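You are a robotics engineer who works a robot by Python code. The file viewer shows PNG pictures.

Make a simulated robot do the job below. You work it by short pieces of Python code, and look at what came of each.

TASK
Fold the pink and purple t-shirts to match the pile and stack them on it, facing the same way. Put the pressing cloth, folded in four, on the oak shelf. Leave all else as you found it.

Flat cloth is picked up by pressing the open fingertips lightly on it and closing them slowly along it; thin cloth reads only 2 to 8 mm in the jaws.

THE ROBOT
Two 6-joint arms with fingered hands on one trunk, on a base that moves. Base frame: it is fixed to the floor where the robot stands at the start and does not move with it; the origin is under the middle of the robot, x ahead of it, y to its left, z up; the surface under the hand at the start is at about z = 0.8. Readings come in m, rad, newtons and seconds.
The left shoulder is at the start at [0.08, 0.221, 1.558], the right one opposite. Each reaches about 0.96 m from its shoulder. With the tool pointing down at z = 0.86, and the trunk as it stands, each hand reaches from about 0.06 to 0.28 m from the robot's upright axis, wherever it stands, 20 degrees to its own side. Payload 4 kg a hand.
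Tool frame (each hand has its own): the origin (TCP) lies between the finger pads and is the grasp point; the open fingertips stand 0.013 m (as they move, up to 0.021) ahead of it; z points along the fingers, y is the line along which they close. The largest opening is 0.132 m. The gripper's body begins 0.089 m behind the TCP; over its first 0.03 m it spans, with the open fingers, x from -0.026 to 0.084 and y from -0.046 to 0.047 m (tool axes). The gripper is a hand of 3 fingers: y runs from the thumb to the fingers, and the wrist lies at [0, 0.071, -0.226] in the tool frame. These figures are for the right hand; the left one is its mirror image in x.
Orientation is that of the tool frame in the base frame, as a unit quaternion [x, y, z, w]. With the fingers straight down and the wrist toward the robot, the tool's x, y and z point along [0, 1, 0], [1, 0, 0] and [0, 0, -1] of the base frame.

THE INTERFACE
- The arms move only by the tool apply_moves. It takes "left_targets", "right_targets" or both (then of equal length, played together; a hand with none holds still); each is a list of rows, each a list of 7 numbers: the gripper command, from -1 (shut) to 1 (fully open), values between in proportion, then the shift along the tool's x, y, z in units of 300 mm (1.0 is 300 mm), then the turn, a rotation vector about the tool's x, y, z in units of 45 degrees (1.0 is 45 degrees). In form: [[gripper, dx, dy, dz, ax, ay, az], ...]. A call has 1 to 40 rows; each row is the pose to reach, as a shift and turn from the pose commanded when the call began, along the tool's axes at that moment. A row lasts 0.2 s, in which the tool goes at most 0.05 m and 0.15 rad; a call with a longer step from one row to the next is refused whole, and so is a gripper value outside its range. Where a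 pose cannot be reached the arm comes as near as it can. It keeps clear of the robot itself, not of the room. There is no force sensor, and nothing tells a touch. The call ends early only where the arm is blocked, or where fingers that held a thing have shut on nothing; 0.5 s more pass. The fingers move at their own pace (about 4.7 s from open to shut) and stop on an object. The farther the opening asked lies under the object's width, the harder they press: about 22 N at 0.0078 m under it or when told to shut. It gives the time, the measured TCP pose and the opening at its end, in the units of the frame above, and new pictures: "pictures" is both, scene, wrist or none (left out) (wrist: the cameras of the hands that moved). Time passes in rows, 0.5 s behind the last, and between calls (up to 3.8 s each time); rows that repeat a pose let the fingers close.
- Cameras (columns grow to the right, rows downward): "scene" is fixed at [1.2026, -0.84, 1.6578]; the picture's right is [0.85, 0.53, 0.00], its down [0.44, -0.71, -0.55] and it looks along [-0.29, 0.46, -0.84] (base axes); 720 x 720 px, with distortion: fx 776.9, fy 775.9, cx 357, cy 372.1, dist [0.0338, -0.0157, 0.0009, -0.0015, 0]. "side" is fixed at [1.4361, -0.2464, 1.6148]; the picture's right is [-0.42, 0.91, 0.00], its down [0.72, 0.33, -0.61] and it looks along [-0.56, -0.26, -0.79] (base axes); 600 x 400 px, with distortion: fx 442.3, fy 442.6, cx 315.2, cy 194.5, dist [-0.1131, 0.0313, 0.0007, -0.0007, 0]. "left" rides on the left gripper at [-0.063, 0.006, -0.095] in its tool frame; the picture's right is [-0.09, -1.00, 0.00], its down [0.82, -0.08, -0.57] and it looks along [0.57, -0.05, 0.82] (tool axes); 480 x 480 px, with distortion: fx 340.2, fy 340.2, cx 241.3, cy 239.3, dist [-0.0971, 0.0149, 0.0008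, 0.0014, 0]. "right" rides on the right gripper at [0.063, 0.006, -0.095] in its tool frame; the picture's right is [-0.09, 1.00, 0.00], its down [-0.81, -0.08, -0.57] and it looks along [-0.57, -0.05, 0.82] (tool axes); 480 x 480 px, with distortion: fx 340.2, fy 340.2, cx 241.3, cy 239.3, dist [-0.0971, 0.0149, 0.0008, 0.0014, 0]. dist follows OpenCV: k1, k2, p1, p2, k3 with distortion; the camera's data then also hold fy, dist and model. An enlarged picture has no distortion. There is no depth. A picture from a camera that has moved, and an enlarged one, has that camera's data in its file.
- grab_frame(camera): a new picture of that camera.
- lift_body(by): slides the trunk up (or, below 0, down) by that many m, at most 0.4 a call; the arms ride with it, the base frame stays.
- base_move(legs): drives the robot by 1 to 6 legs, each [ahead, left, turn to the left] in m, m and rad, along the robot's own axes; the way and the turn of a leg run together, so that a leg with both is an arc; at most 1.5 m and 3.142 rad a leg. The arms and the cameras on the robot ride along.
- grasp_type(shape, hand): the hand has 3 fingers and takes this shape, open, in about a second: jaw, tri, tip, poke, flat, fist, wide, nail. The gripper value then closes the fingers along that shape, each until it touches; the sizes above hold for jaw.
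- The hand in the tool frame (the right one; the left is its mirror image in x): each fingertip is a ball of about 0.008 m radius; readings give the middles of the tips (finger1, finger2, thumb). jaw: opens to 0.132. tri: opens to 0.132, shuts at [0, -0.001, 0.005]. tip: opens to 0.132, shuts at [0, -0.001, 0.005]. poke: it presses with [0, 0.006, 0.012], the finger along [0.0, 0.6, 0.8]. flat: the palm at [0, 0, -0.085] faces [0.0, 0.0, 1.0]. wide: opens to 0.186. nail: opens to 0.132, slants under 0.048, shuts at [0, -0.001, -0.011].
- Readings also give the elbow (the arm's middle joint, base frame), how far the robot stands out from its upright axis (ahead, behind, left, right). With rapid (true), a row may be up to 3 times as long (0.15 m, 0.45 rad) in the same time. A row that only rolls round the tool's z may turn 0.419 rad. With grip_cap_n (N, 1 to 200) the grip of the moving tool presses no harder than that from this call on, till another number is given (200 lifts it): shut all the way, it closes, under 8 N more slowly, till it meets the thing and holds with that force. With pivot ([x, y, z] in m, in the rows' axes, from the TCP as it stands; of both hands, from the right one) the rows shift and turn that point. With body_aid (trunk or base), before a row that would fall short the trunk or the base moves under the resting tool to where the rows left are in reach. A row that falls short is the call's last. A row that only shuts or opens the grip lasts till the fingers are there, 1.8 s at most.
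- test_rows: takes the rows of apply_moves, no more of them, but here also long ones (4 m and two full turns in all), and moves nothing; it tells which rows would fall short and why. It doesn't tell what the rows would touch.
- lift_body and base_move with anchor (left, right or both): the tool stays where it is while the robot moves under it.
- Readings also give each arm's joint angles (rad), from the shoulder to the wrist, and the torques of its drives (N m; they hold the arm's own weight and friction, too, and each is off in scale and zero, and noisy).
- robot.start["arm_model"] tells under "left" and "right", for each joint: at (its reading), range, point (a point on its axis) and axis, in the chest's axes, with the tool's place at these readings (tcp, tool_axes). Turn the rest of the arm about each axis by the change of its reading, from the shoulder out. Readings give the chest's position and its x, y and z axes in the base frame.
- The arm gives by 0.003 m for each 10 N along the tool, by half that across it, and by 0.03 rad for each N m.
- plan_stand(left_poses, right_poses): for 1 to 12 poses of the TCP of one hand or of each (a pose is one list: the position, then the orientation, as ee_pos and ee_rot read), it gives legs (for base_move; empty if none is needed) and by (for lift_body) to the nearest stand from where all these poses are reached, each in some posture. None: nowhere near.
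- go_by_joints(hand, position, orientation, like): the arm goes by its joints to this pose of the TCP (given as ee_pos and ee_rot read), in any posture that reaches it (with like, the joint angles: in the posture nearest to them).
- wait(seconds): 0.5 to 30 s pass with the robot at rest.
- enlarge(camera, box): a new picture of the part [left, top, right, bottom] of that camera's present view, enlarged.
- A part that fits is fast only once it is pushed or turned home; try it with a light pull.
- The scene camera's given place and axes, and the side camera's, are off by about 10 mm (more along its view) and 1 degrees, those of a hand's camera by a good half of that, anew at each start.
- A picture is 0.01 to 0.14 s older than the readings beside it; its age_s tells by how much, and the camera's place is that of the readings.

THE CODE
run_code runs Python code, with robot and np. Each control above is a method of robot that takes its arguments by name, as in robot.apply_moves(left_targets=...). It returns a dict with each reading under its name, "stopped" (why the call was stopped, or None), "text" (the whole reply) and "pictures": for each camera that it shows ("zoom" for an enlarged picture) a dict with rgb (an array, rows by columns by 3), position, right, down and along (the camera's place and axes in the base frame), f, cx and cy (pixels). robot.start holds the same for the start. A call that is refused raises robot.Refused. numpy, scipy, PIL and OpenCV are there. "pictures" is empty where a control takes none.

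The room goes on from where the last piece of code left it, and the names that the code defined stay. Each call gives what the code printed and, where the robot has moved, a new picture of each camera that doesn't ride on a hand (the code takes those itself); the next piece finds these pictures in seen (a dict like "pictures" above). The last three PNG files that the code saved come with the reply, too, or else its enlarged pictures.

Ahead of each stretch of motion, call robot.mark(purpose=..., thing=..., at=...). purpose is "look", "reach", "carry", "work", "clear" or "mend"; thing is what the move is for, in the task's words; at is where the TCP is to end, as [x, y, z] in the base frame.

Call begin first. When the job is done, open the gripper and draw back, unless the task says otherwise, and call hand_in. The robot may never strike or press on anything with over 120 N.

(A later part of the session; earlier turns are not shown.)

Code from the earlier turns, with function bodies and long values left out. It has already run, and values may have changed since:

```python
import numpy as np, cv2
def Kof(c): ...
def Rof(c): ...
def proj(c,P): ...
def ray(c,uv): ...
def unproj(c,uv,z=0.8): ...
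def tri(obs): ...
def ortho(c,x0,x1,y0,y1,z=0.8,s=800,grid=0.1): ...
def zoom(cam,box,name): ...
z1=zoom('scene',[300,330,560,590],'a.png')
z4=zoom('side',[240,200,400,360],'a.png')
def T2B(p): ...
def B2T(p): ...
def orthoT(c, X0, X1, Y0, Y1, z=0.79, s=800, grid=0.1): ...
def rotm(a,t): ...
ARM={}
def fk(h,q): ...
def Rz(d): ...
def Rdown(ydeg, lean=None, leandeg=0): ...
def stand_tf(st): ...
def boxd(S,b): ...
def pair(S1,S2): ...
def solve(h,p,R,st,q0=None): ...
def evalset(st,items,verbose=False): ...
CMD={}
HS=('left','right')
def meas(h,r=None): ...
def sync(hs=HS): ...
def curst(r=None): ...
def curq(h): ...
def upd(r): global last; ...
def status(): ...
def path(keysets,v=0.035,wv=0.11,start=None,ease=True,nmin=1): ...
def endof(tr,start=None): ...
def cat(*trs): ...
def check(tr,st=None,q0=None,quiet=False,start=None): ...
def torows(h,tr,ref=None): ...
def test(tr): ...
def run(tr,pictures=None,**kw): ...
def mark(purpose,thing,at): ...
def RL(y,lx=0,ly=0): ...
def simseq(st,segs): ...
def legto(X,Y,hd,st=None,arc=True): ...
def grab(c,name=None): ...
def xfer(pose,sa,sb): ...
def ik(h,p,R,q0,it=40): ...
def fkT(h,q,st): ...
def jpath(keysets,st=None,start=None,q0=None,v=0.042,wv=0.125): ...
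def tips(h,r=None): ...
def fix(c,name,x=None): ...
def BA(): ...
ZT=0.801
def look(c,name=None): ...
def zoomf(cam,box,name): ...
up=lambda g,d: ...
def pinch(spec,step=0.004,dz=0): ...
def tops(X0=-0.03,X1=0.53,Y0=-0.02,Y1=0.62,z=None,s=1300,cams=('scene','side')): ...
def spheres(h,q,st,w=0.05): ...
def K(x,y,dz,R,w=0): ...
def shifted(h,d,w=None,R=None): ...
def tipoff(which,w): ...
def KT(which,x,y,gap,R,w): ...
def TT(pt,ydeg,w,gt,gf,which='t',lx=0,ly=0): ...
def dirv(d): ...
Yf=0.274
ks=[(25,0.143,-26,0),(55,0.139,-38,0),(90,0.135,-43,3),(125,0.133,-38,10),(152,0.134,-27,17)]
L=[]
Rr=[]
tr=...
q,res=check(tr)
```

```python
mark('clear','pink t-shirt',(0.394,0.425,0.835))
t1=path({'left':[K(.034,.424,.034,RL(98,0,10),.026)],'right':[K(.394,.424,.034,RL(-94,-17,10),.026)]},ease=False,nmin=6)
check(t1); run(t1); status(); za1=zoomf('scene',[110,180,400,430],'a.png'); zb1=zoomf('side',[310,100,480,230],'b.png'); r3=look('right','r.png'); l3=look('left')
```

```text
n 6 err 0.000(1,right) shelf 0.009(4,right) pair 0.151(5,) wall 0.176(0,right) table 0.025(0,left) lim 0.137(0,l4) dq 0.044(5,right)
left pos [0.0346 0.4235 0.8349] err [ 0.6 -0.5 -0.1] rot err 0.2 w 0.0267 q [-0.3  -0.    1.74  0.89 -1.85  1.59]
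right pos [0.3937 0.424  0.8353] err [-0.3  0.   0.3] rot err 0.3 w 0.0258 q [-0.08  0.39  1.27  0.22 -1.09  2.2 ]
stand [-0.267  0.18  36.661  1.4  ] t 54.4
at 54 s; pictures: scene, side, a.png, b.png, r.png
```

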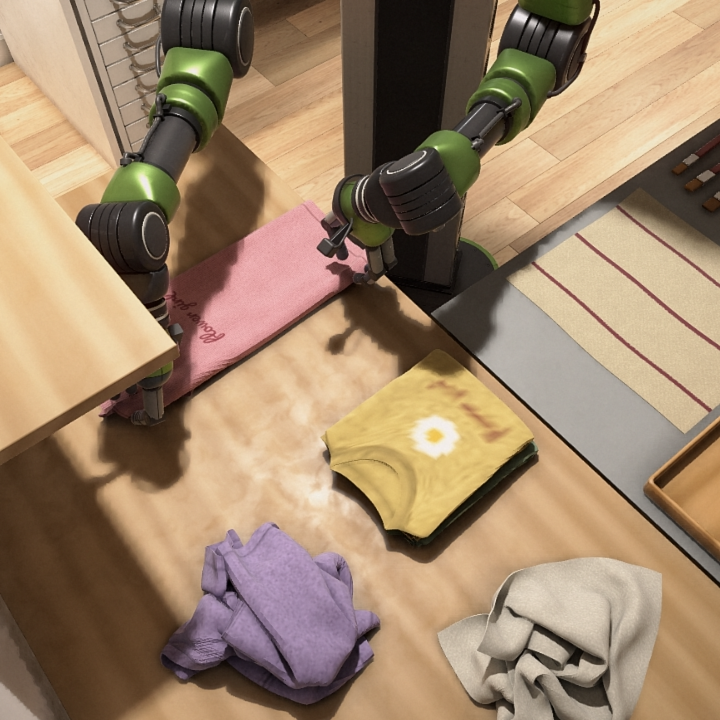

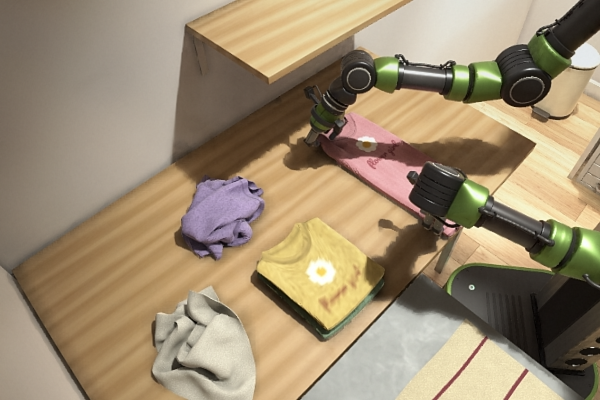

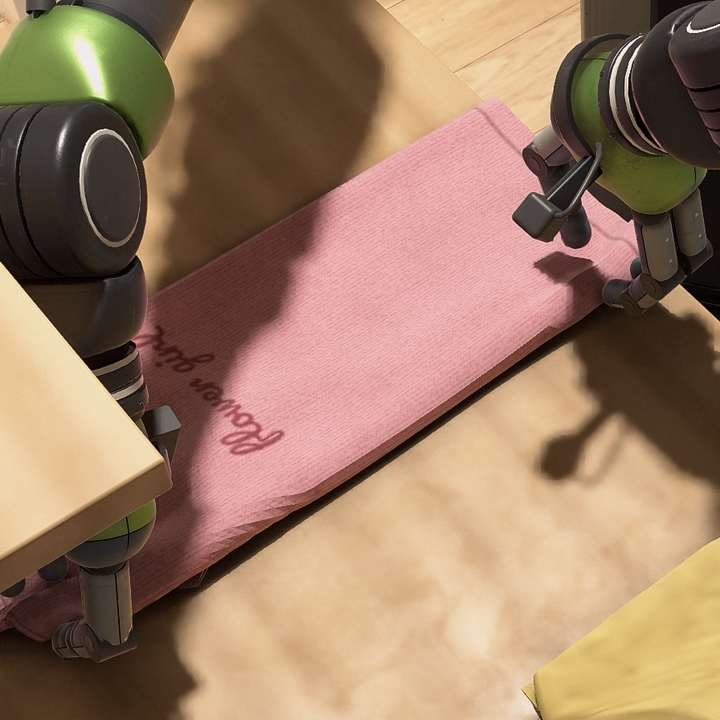

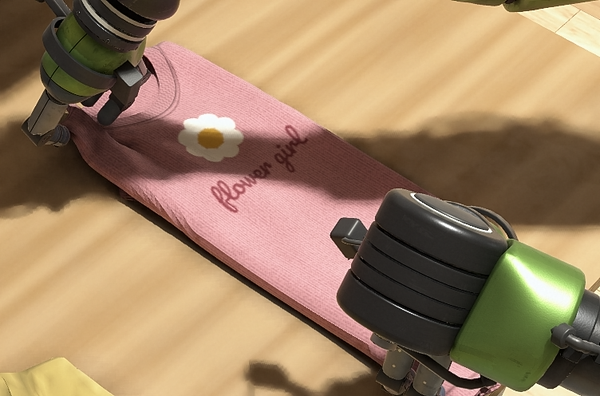

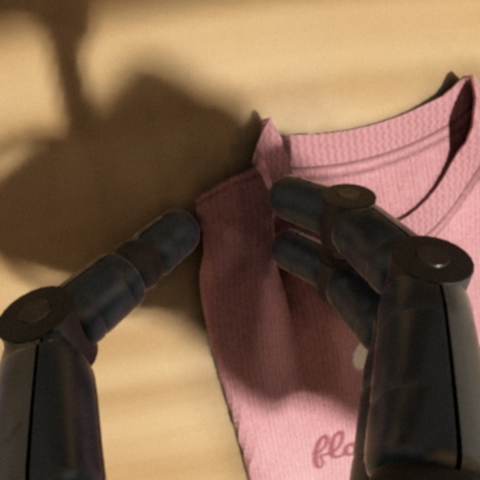

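```python
mark('reach','pink t-shirt',(0.206,0.287,0.82))
pL=K(.206,.418,.05,RL(165,0,5),.04); pR=K(.206,.287,.05,RL(-15,0,-5),.04)
tr=path({'left':[K(.04,.43,.058,RL(105,0,10),.03),K(.11,.44,.065,RL(140,0,8),.04),pL],'right':[K(.385,.42,.056,RL(-92,-24,5),.03),K(.30,.33,.062,RL(-55,-15,-4),.04),pR]},v=0.035,wv=0.11); q,res=check(tr); test(tr)
# dry run of the carry
e=endof(tr)
for lx in (-15,-25):
  t2=path({'left':[K(.206,.418,.1,RL(165,lx/2,5)),K(.206,.43,.25,RL(165,lx,5)),K(.25,.76,.27,RL(165,lx,5)),K(.047,.76,.06,RL(165,-35,5))],'right':[K(.206,.287,.1,RL(-15,lx/2,-5)),K(.206,.299,.25,RL(-15,lx,-5)),K(.25,.629,.27,RL(-15,lx,-5)),K(.047,.629,.06,RL(-15,-35,-5))]},start=e); check(t2,q0=q)
```

```text
n 16 err 0.049(15,right) shelf 0.011(0,right) pair 0.019(15,) wall 0.180(0,right) table 0.034(15,right) lim 0.000(12,r4) dq 0.119(3,right)
right hand would fall short: row 13, 14, 15, 16 (row 13: joint 5 at its end (1 is at the shoulder); short by 0.008 m and 0.07 rad; the last pose is in reach with the trunk moved by 0.1 m; with body_aid the robot looks for a place from which the rows are in reach)
left fingertips at the last pose, as now bent (base frame): [[0.793, -0.379, 0.844], [0.774, -0.366, 0.846], [0.759, -0.408, 0.847]]
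right fingertips at the last pose, as now bent (base frame): [[0.647, -0.369, 0.846], [0.627, -0.355, 0.844], [0.662, -0.327, 0.847]]
n 27 err 0.114(6,right) shelf 0.065(14,right) pair 0.016(13,) wall 0.293(17,left) table 0.041(0,right) lim 0.000(0,r4) dq 0.189(12,right)
n 28 err 0.087(8,right) shelf 0.073(16,right) pair 0.019(14,) wall 0.293(17,left) table 0.039(0,right) lim 0.000(0,r4) dq 0.176(13,right)
at 54 s; pictures: scene, side
```

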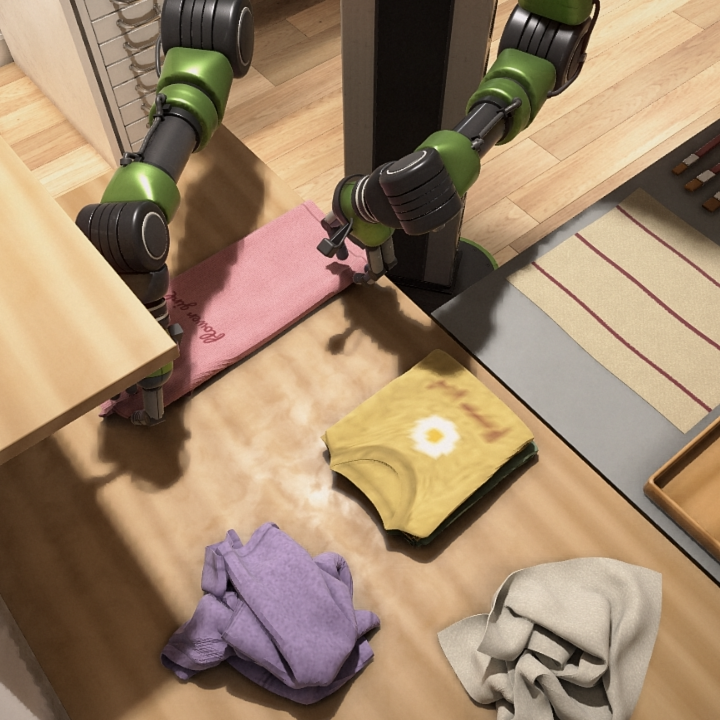

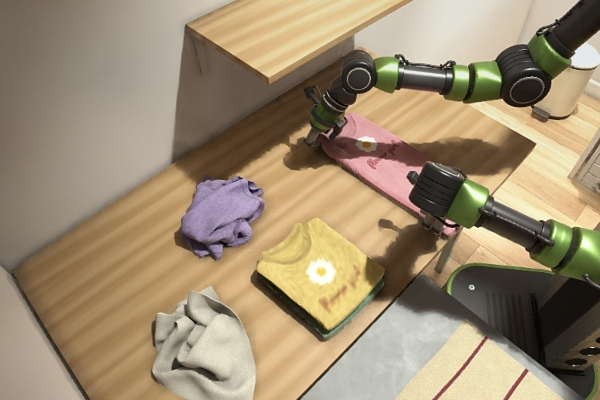

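```python
def feas(h,pose,st):
    q,e=solve(h,np.array(pose[0]),pose[1],st); m=np.minimum(q-ARM[h]['rng'][:,0],ARM[h]['rng'][:,1]-q)
    return ('%.2f/%d'%(m.min(),m.argmin()) if e<1e-3 else 'X%d'%m.argmin())
s0=curst()
for cz in (1.44,1.48,1.52):
    st=(*s0[:3],cz)
    for ry,ly in ((-15,165),(-25,155)):
        R_=[K(.206,.287,.02,RL(ry,0,-3)),K(.206,.287,.1,RL(ry,-20,-5)),K(.206,.32,.22,RL(ry,-35,-5)),K(.25,.629,.27,RL(ry,-30,-5)),K(.047,.629,.06,RL(ry,-35,-5))]
        L_=[K(.206,.418,.02,RL(ly,0,3)),K(.206,.418,.1,RL(ly,-10,5)),K(.206,.45,.22,RL(ly,-20,5)),K(.25,.76,.27,RL(ly,-20,5)),K(.047,.76,.06,RL(ly,-35,5))]
        print(cz,ry,[feas('right',k,st) for k in R_],[feas('left',k,st) for k in L_])
```

```text
1.44 -15 ['X4', '0.03/4', 'X4', '0.16/4', '0.68/4'] ['0.31/5', '0.31/5', '0.31/5', '0.72/4', '0.70/4']
1.44 -25 ['0.04/4', '0.13/4', '0.04/4', '0.25/4', '0.78/4'] ['0.54/5', '0.53/5', '0.51/5', '0.63/4', '0.59/4']
1.48 -15 ['0.06/4', '0.14/4', '0.06/4', '0.25/4', '0.81/4'] ['0.37/5', '0.36/5', '0.37/5', '0.78/4', '0.73/4']
1.48 -25 ['0.14/4', '0.23/4', '0.17/4', '0.34/4', '0.91/4'] ['0.62/5', '0.60/5', '0.58/5', '0.69/4', '0.62/4']
1.52 -15 ['0.17/4', '0.24/4', '0.18/4', '0.34/4', '0.70/2'] ['0.46/5', '0.43/5', '0.44/5', '0.85/4', '0.76/4']
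1.52 -25 ['0.24/4', '0.33/4', '0.29/4', '0.43/4', '0.77/2'] ['0.73/5', '0.69/5', '0.66/5', '0.75/4', '0.66/4']
at 54 s; pictures: none, as the robot has not moved
```

```python
tr=path({'left':[K(.04,.43,.058,RL(105,0,10),.03),K(.16,.44,.07,RL(150,0,8),.04)],'right':[K(.385,.42,.056,RL(-92,-24,5),.03),K(.24,.29,.07,RL(-45,-15,-5),.04)]},v=0.04,wv=0.12); q,res=check(tr)
run(tr); keep={h:CMD[h] for h in HS}
upd(robot.lift_body(by=0.12,anchor='both')); status(); sync(); tops(-0.05,0.5,0.15,0.6,z=ZT+0.007,s=1500); r3=look('right','r.png')
```

```text
n 11 err 0.000(0,left) shelf 0.011(0,right) pair 0.052(8,) wall 0.180(0,right) table 0.044(0,left) lim 0.163(0,l4) dq 0.113(1,right)
left pos [0.1603 0.4392 0.8705] err [ 0.3 -0.8 -0.5] rot err 0.1 w 0.0393 q [-0.41  0.19  1.29  0.68 -1.04  2.21]
right pos [0.2397 0.2899 0.87  ] err [-0.3 -0.1 -1. ] rot err 0.2 w 0.0378 q [ 0.13 -0.09  1.64  0.62 -1.51  1.18]
stand [-0.267  0.18  36.661  1.519] t 59.5
at 60 s; pictures: scene, side, a.png, b.png, r.png
```

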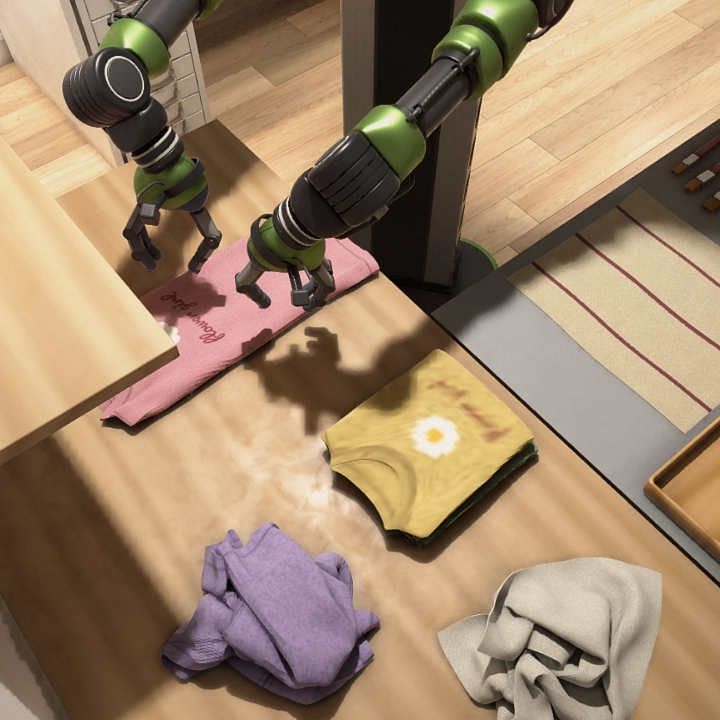

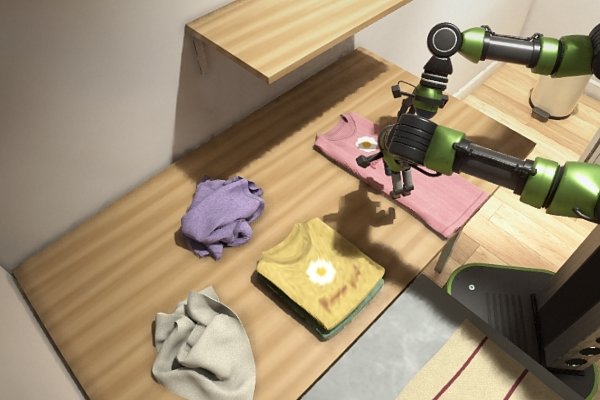

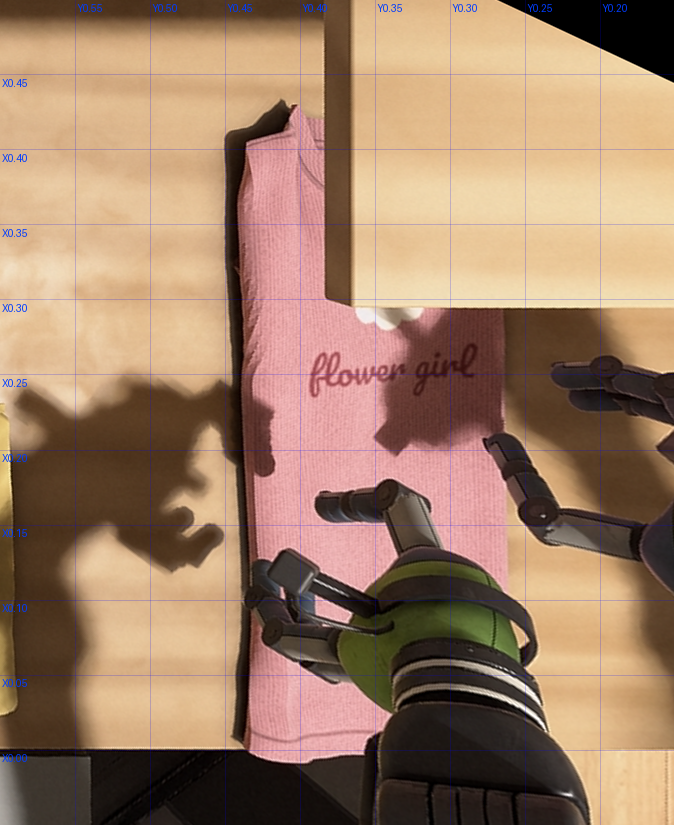

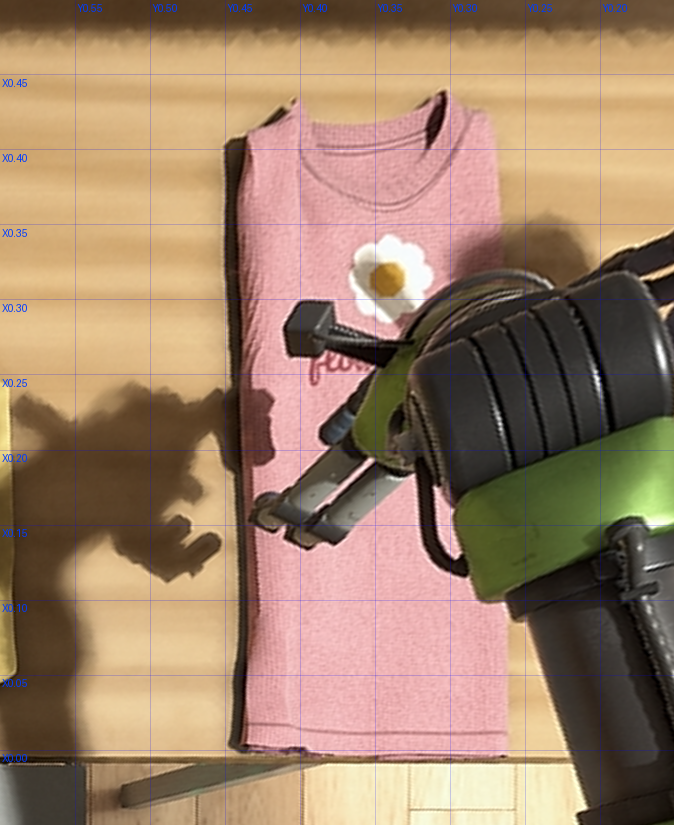

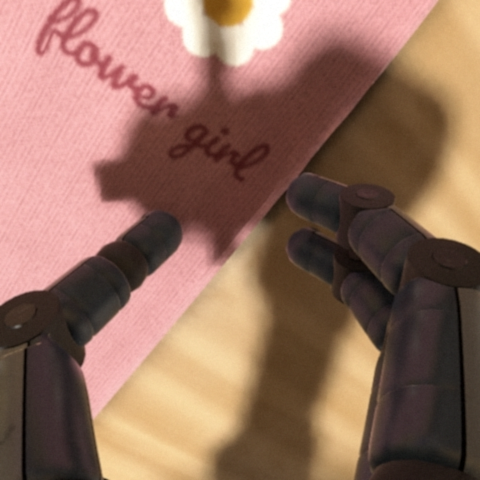

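```python
mark('reach','pink t-shirt',(0.207,0.288,0.82))
gL=TT((0.207,0.413),170,0.042,0.0045,0.0045,'m',ly=3); gR=TT((0.207,0.288),-10,0.042,0.0035,0.0035,'m',ly=-3)
tr=path({'left':[up(gL,0.02),gL],'right':[up(gR,0.02),gR]},v=0.016,wv=0.1); q,res=check(tr); test(tr)
if res['err']<1e-3 and res['pair']>0.0:
    run(tr); status(); r3=look('right','r.png'); l3=look('left','l.png')
```

```text
n 10 err 0.000(9,right) shelf 0.051(7,right) pair 0.006(8,) wall 0.305(7,right) table 0.029(9,right) lim 0.118(7,r4) dq 0.086(6,left)
every row is in reach
left fingertips at the last pose, as now bent (base frame): [[0.792, -0.371, 0.814], [0.771, -0.359, 0.815], [0.753, -0.414, 0.814]]
right fingertips at the last pose, as now bent (base frame): [[0.646, -0.377, 0.814], [0.625, -0.364, 0.812], [0.664, -0.322, 0.813]]
left pos [0.2078 0.4126 0.8196] err [ 0.7 -0.6  1.3] rot err 0.5 w 0.0409 q [-0.58  0.35  0.94  0.32 -0.65  2.73]
right pos [0.2071 0.2879 0.819 ] err [0.3 0.1 1.7] rot err 0.2 w 0.0397 q [ 0.08  0.09  1.29  0.48 -1.85  0.74]
stand [-0.267  0.18  36.661  1.519] t 62.1
at 62 s; pictures: scene, side, r.png, l.png
```

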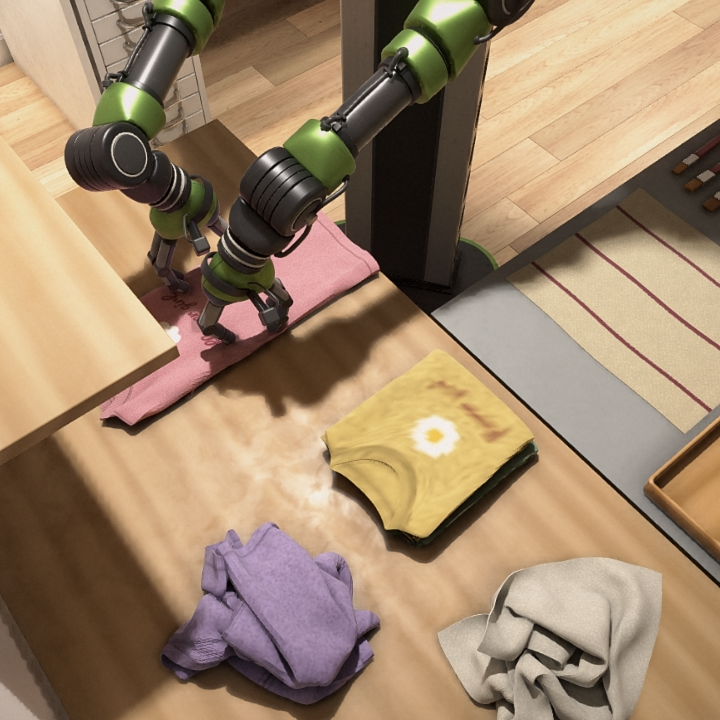

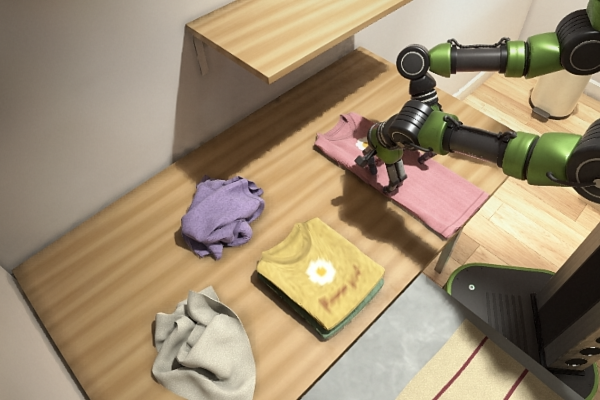

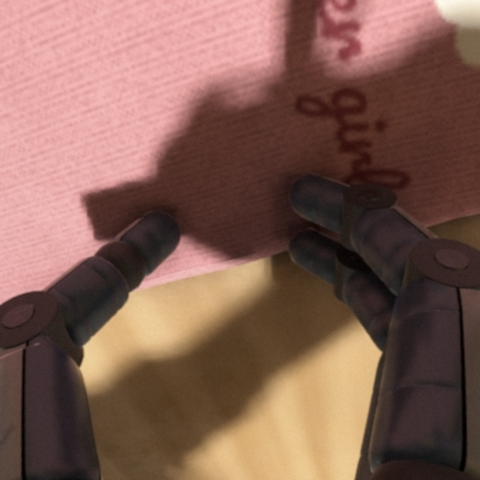

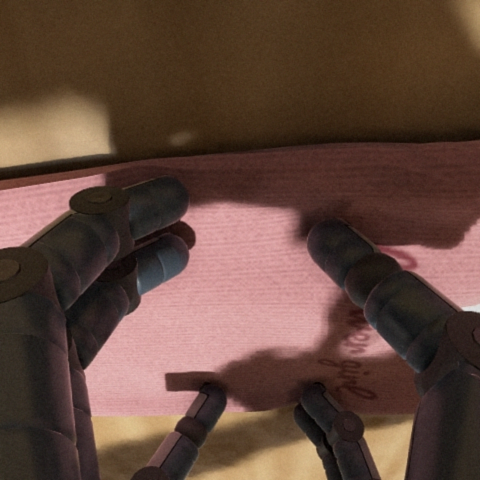

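```python
mark('work','pink t-shirt',(0.207,0.29,0.87))
for h in HS: pass
tr=pinch({'left':0,'right':0},dz=-0.0015)
for h in HS: tr[h]=[(p+[0,0,-0.0007],R,w) for p,R,w in tr[h]]
run(tr); status()
t2=path({'left':[K(.207,.414,.06,RL(168,-6,5))],'right':[K(.207,.287,.06,RL(-12,-10,-5))]},v=0.012); check(t2); run(t2); status()
za1=zoomf('scene',[90,180,400,440],'a.png'); zb1=zoomf('side',[300,90,500,250],'b.png'); l3=look('left','l.png')
```

```text
left pos [0.2078 0.4133 0.8173] err [0.6 0.1 1.2] rot err 0.5 w 0.0105 q [-0.57  0.35  0.92  0.32 -0.64  2.72]
right pos [0.2072 0.2879 0.8173] err [0.4 0.1 2.2] rot err 0.2 w 0.0111 q [ 0.08  0.09  1.28  0.48 -1.84  0.74]
stand [-0.267  0.18  36.661  1.519] t 65.7
n 6 err 0.000(5,left) shelf 0.060(0,right) pair 0.007(0,) wall 0.307(0,right) table 0.029(0,right) lim 0.166(2,r4) dq 0.079(2,left)
left pos [0.2076 0.4143 0.8613] err [0.6 0.3 0.3] rot err 0.2 w 0.0092 q [-0.55  0.22  1.22  0.43 -0.69  2.63]
right pos [0.2076 0.2864 0.8616] err [ 0.6 -0.6  0.6] rot err 0.3 w 0.0082 q [ 0.06 -0.03  1.57  0.47 -1.84  0.81]
stand [-0.267  0.18  36.661  1.519] t 67.5
at 68 s; pictures: scene, side, a.png, b.png, l.png
```

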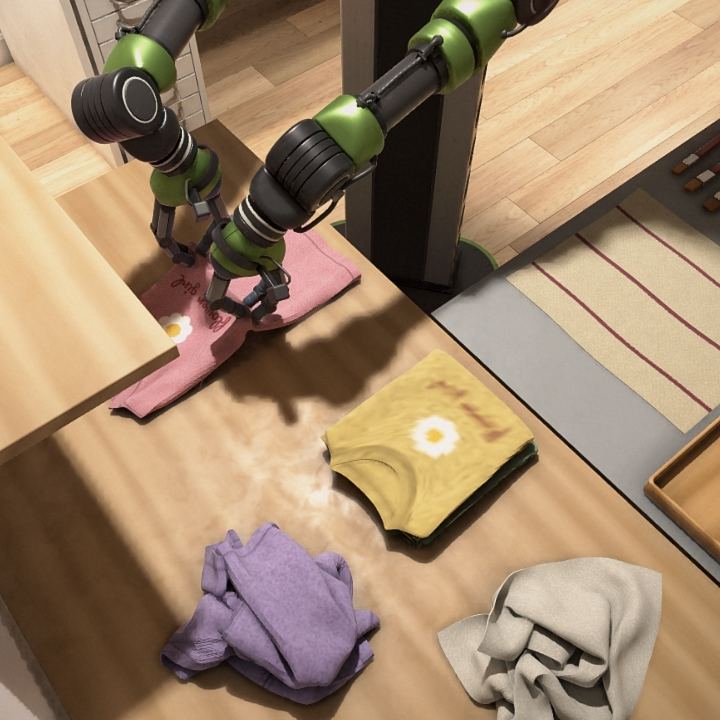

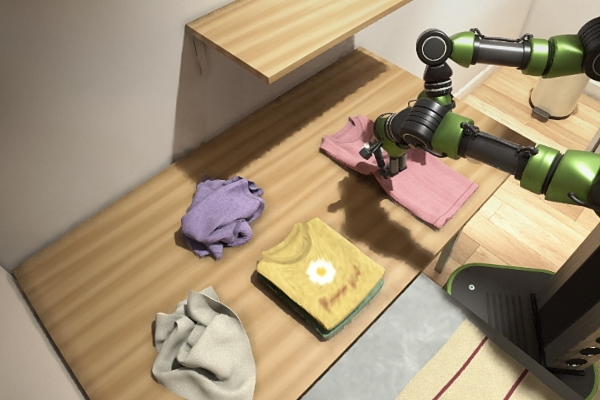

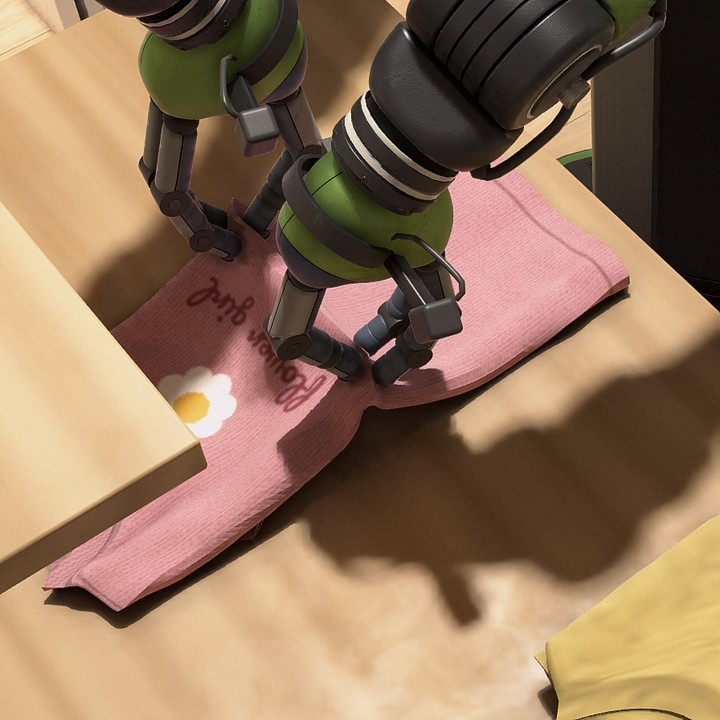

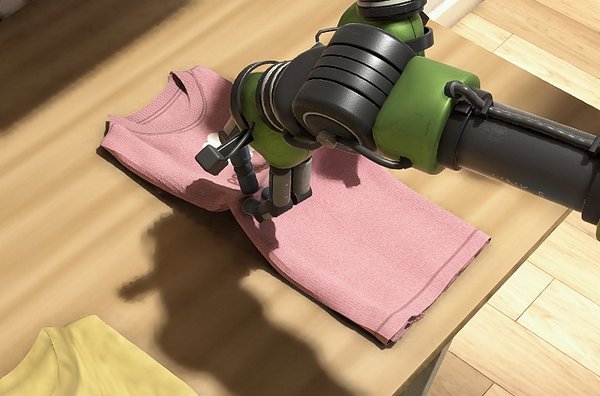

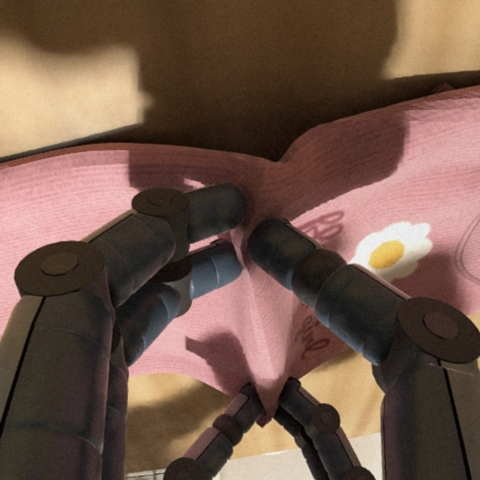

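```python
mark('carry','pink t-shirt',(0.047,0.632,0.862))
t2=path({'left':[K(.207,.414,.16,RL(166,-14,5)),K(.21,.425,.245,RL(165,-18,5)),K(.215,.47,.275,RL(165,-18,5))],'right':[K(.207,.287,.16,RL(-14,-24,-5)),K(.21,.298,.245,RL(-15,-29,-5)),K(.215,.343,.275,RL(-15,-29,-5))]},v=0.02); q,res=check(t2)
if res['err']<1e-3:
    run(t2); status()
    za1=zoomf('scene',[90,130,400,440],'a.png'); zb1=zoomf('side',[280,60,500,250],'b.png'); l3=look('left','l.png')
```

```text
n 15 err 0.014(14,right) shelf 0.077(0,right) pair 0.018(5,) wall 0.340(0,right) table 0.071(0,right) lim 0.000(10,r4) dq 0.084(2,right)
at 68 s; pictures: none, as the robot has not moved
```

```python
t2=path({'left':[K(.207,.414,.16,RL(166,-18,5)),K(.21,.425,.245,RL(165,-26,5)),K(.215,.47,.275,RL(165,-28,5))],'right':[K(.207,.287,.16,RL(-16,-28,-5)),K(.21,.298,.245,RL(-18,-38,-7)),K(.215,.343,.275,RL(-18,-40,-7))]},v=0.02); q,res=check(t2)
if res['err']<1e-3 and res['pair']>0:
    run(t2); status()
    za1=zoomf('scene',[90,130,400,440],'a.png'); zb1=zoomf('side',[280,60,500,250],'b.png'); l3=look('left','l.png')
```

```text
n 15 err 0.000(14,right) shelf 0.077(0,right) pair 0.018(0,) wall 0.340(0,right) table 0.071(0,right) lim 0.152(14,r4) dq 0.091(2,right)
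left pos [0.2147 0.4703 1.0763] err [-0.3  0.3  0.3] rot err 0.2 w 0.0086 q [-0.38  0.08  1.88  0.6  -0.9   2.5 ]
right pos [0.2146 0.343  1.0768] err [-0.4 -0.   0.8] rot err 0.3 w 0.0078 q [-0.26 -0.11  2.23  0.19 -1.86  1.18]
stand [-0.267  0.18  36.661  1.519] t 71.0
at 72 s; pictures: scene, side, a.png, b.png, l.png
```

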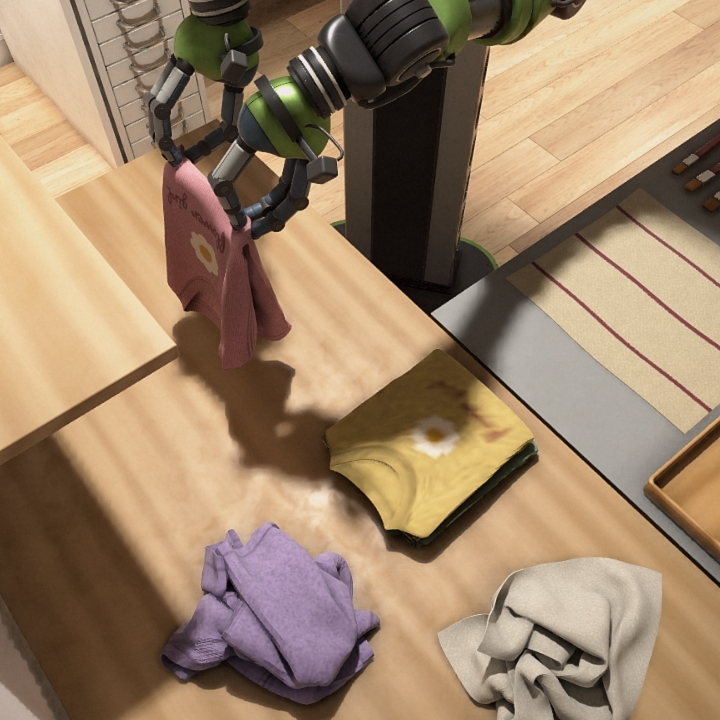

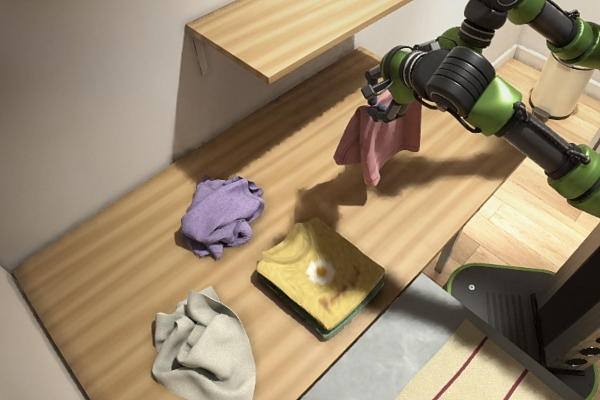

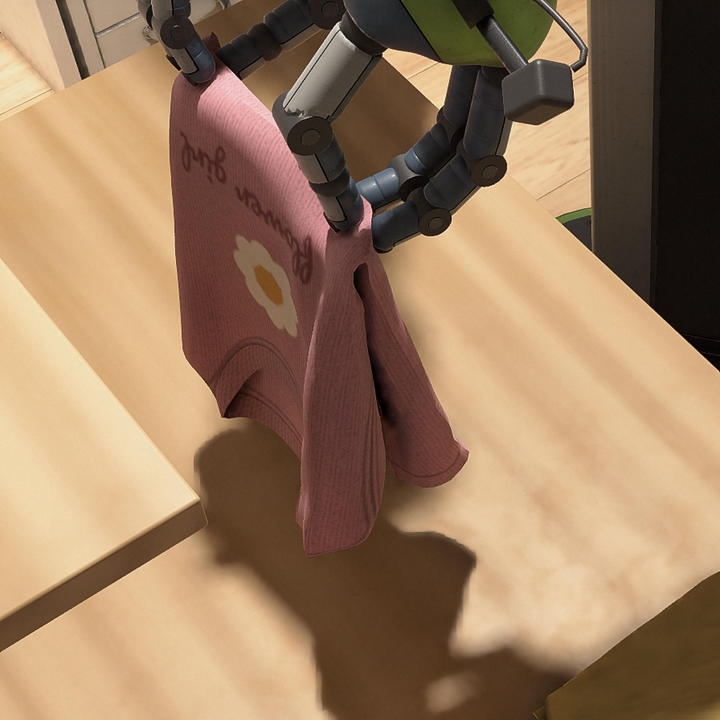

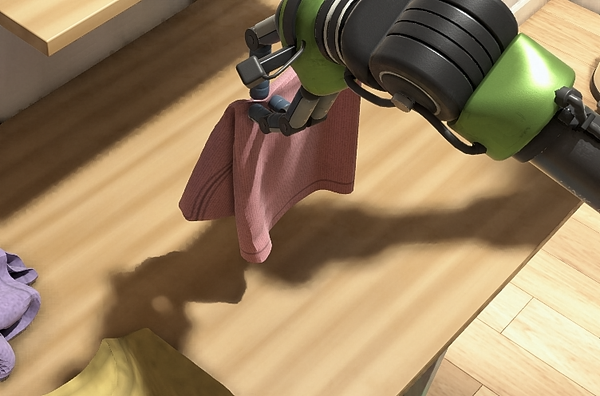

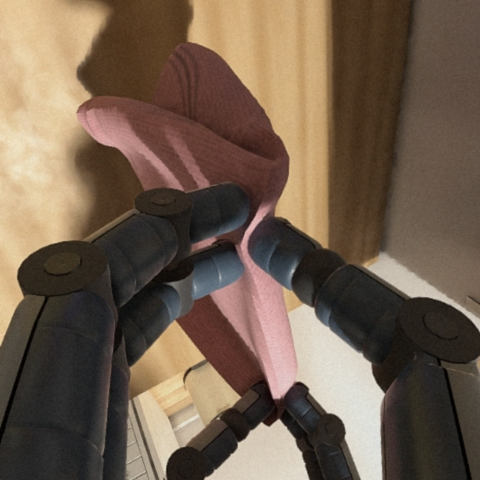

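```python
print(B2T(tri([(za1,(307,556)),(zb1,(185,219))])[0]),B2T(tri([(za1,(467,455)),(zb1,(258,262))])[0]))
print(B2T(unproj(za1,[(226,417)],0.845)), B2T(unproj(zb1,[(353,192)],0.86)))
z1f,z4f=fix(z1,'scene'),fix(z4,'side')
print(B2T(unproj(z1f,[(383,53),(648,298),(70,283),(345,574),(84,380),(238,551),(510,160)],0.832)))
print(B2T(unproj(z4f,[(458,170),(319,316),(295,43),(146,150),(244,56),(160,127)],0.832)))
```

```text
[0.2862 0.4843 0.8716] [0.1837 0.4831 0.8769]
[[0.262  0.3536 0.845 ]] [[0.1806 0.3139 0.86  ]]
[[0.0402 0.6026 0.832 ]
 [0.0376 0.7715 0.832 ]
 [0.2292 0.607  0.832 ]
 [0.2244 0.7826 0.832 ]
 [0.2533 0.6478 0.832 ]
 [0.2517 0.7478 0.832 ]
 [0.0351 0.6826 0.832 ]]
[[0.0435 0.6028 0.832 ]
 [0.0398 0.7722 0.832 ]
 [0.2286 0.6057 0.832 ]
 [0.2408 0.7708 0.832 ]
 [0.2511 0.6476 0.832 ]
 [0.2492 0.748  0.832 ]]
at 72 s; pictures: none, as the robot has not moved
```

```python
def two(x,yc,z,lxL,lxR,sep=0.127,w=0):
    return K(x,yc+sep/2,z-ZT,RL(165,lxL,5),w),K(x,yc-sep/2,z-ZT,RL(-18,lxR,-7),w)
ks=[two(.235,.60,1.09,-26,-38),two(.262,.69,1.082,-22,-34),two(.268,.695,1.06,-22,-33),two(.262,.695,1.04,-23,-33)]
tr=path({'left':[k[0] for k in ks],'right':[k[1] for k in ks]},v=0.024); q,res=check(tr)
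if res['err']<1e-3 and res['pair']>0:
    run(tr); status()
    za1=zoomf('scene',[250,300,580,630],'a.png'); zb1=zoomf('side',[200,150,420,350],'b.png'); l3=look('left','l.png')
```

```text
n 16 err 0.000(0,right) shelf 0.063(13,right) pair 0.022(0,) wall 0.294(14,left) table 0.228(15,right) lim 0.143(2,r4) dq 0.127(11,right)
left pos [0.2615 0.7591 1.0401] err [-0.5  0.6  0.1] rot err 0.2 w 0.0086 q [ 0.08  0.61  1.04  0.99 -1.07  1.92]
right pos [0.2618 0.6312 1.041 ] err [-0.2 -0.3  1. ] rot err 0.5 w 0.0055 q [-0.46  0.61  1.15  0.23 -1.52  1.34]
stand [-0.267  0.18  36.661  1.519] t 76.6
at 77 s; pictures: scene, side, a.png, b.png, l.png
```

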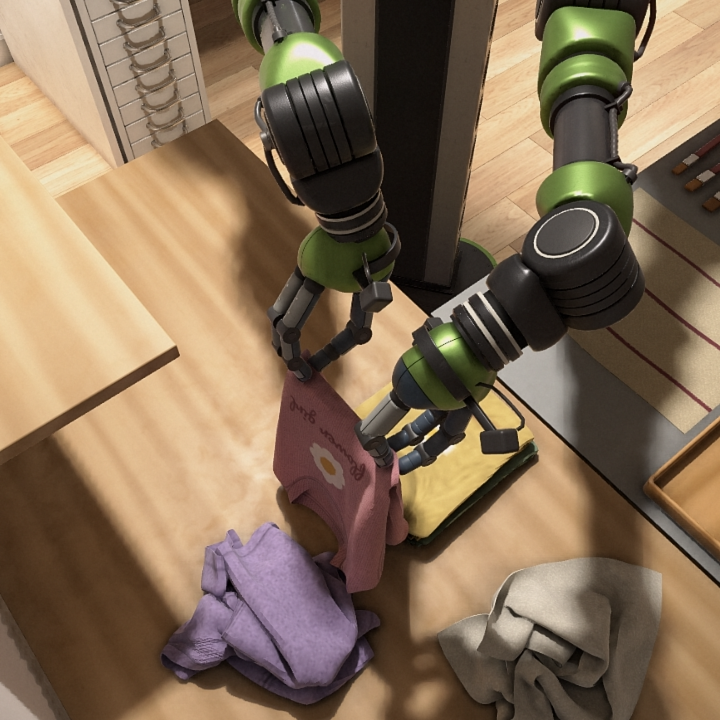

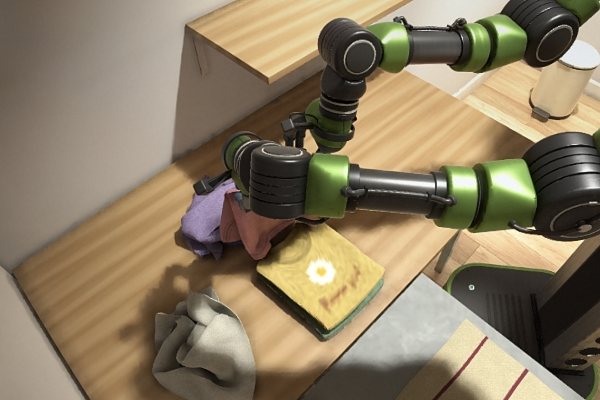

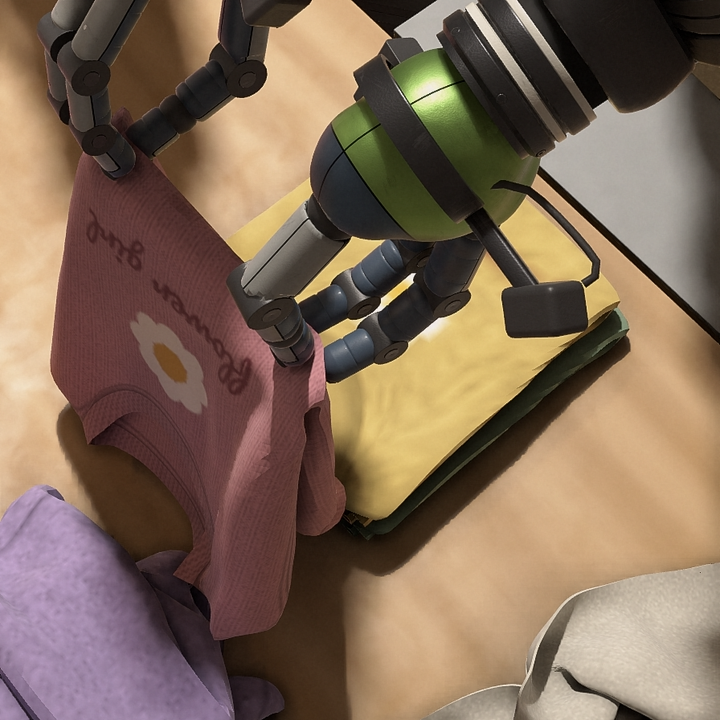

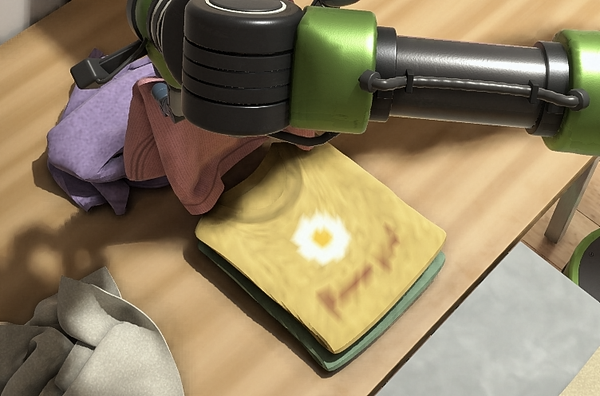

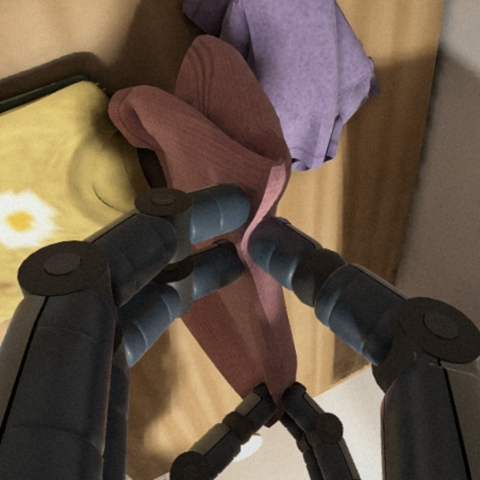

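```python
ks=[two(.243,.695,1.036,-24,-33),two(.195,.694,.998,-27,-34),two(.145,.693,.958,-30,-35),two(.095,.691,.915,-34,-36),two(.066,.69,.885,-36,-36)]
tr=path({'left':[k[0] for k in ks],'right':[k[1] for k in ks]},v=0.016); q,res=check(tr)
if res['err']<1e-3 and res['pair']>0:
    run(tr); status()
    za1=zoomf('scene',[290,300,580,590],'a.png'); zb1=zoomf('side',[220,170,420,350],'b.png'); l3=look('left','l.png')
```

```text
n 18 err 0.000(17,left) shelf 0.074(0,right) pair 0.023(0,) wall 0.294(0,left) table 0.066(17,left) lim 0.493(1,r4) dq 0.054(15,left)
left pos [0.0655 0.7532 0.8851] err [-0.5 -0.3  0.1] rot err 0.2 w 0.0086 q [ 0.42  0.23  1.05  1.41 -1.23  1.26]
right pos [0.0664 0.6261 0.886 ] err [ 0.4 -0.4  1. ] rot err 0.4 w 0.0055 q [-0.82  0.45  0.96  0.09 -1.11  1.64]
stand [-0.267  0.18  36.661  1.519] t 81.0
at 81 s; pictures: scene, side, a.png, b.png, l.png
```

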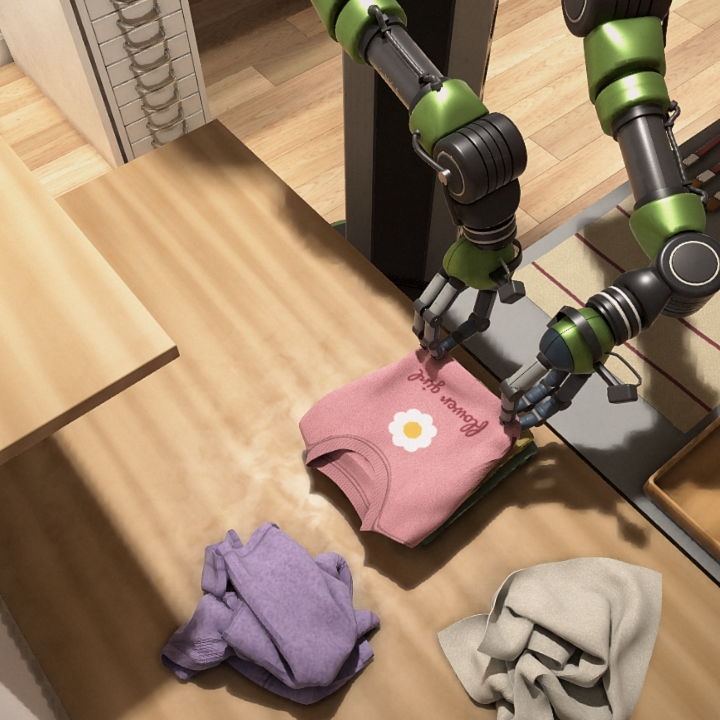

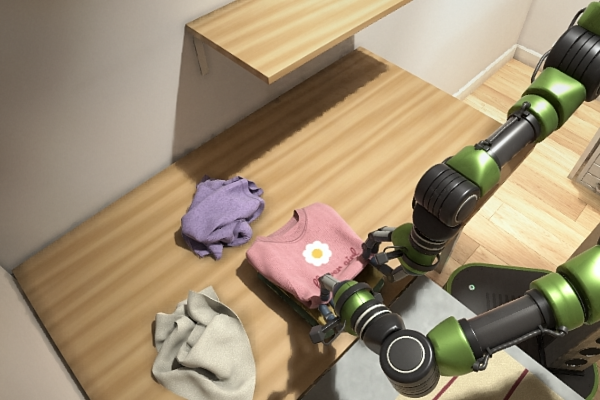

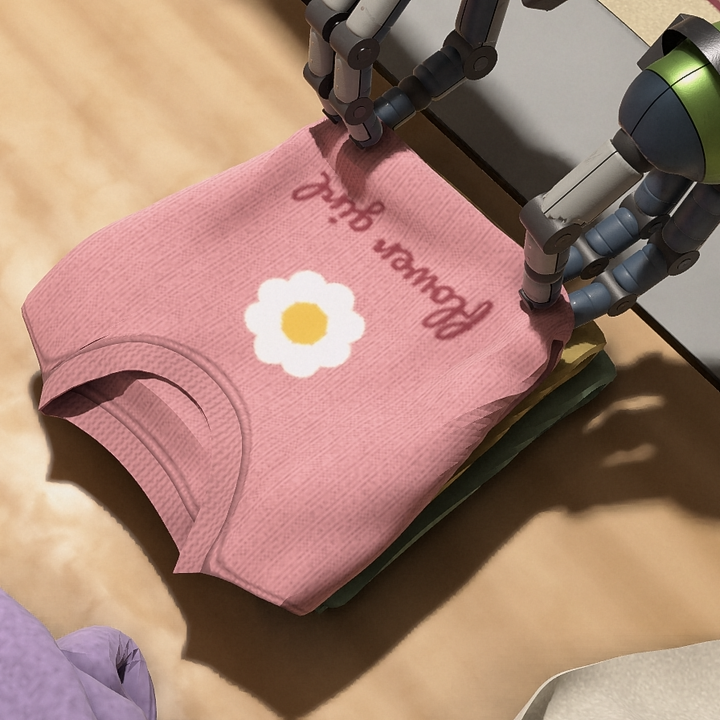

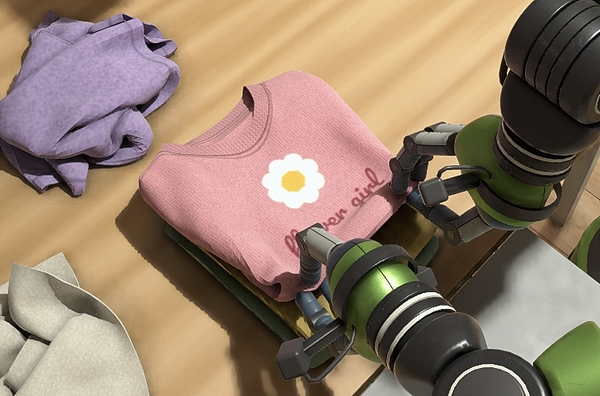

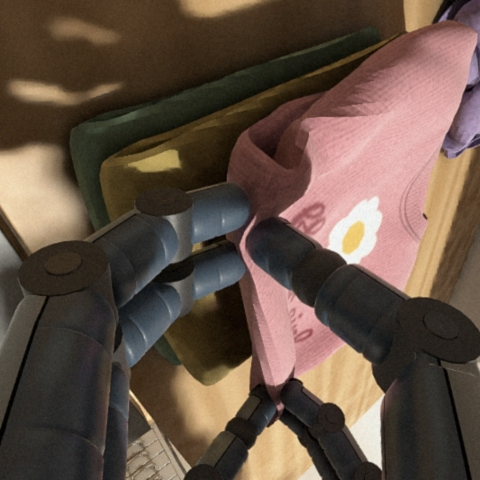

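```python
for a,b in [((40,410),(245,87)),((175,573),(163,144)),((303,615),(140,178)),((305,323),(292,181))]:
    p,e=tri([(za1,a),(zb1,b)]); print(B2T(p),np.round(e[0],4))
```

```text
[0.2756 0.6306 0.8391] 0.0
[0.2789 0.7357 0.8459] 0.0001
[0.253  0.7867 0.8679] 0.0045
[0.1562 0.683  0.8599] 0.0009
at 81 s; pictures: none, as the robot has not moved
```

```python
ks=[two(.046,.695,.873,-38,-38),two(.036,.697,.863,-40,-40)]
tr=path({'left':[k[0] for k in ks],'right':[k[1] for k in ks]},v=0.012); q,res=check(tr); run(tr)
mark('clear','pink t-shirt',(0.0,0.63,0.92))
k=two(.037,.697,.868,-40,-40,w=0.028)
t1=path({'left':[k[0]],'right':[k[1]]},ease=False,nmin=6)
ks=[two(.015,.697,.885,-40,-40,w=0.036),two(.0,.69,.93,-35,-38,sep=0.14,w=0.04)]
t2=path({'left':[k[0] for k in ks],'right':[k[1] for k in ks]},v=0.018,start=endof(t1))
tr=cat(t1,t2); check(tr); run(tr); status()
za1=zoomf('scene',[290,300,580,590],'a.png'); zb1=zoomf('side',[220,170,420,350],'b.png'); l3=look('left','l.png')
```

```text
n 6 err 0.000(0,left) shelf 0.314(0,right) pair 0.026(5,) wall 0.293(5,left) table 0.043(5,left) lim 0.699(5,l4) dq 0.048(3,right)
n 13 err 0.000(0,left) shelf 0.342(5,right) pair 0.026(0,) wall 0.293(8,left) table 0.044(0,left) lim 0.611(12,l4) dq 0.092(10,right)
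left pos [-0.0014  0.7596  0.9298] err [-1.4 -0.4 -0.2] rot err 0.5 w 0.0384 q [ 0.56  0.11  1.34  1.34 -1.4   1.42]
right pos [0.0001 0.6196 0.9309] err [ 0.1 -0.4  0.9] rot err 0.3 w 0.0391 q [-0.96  0.38  1.18  0.01 -1.25  1.8 ]
stand [-0.267  0.18  36.661  1.519] t 86.7
at 87 s; pictures: scene, side, a.png, b.png, l.png
```

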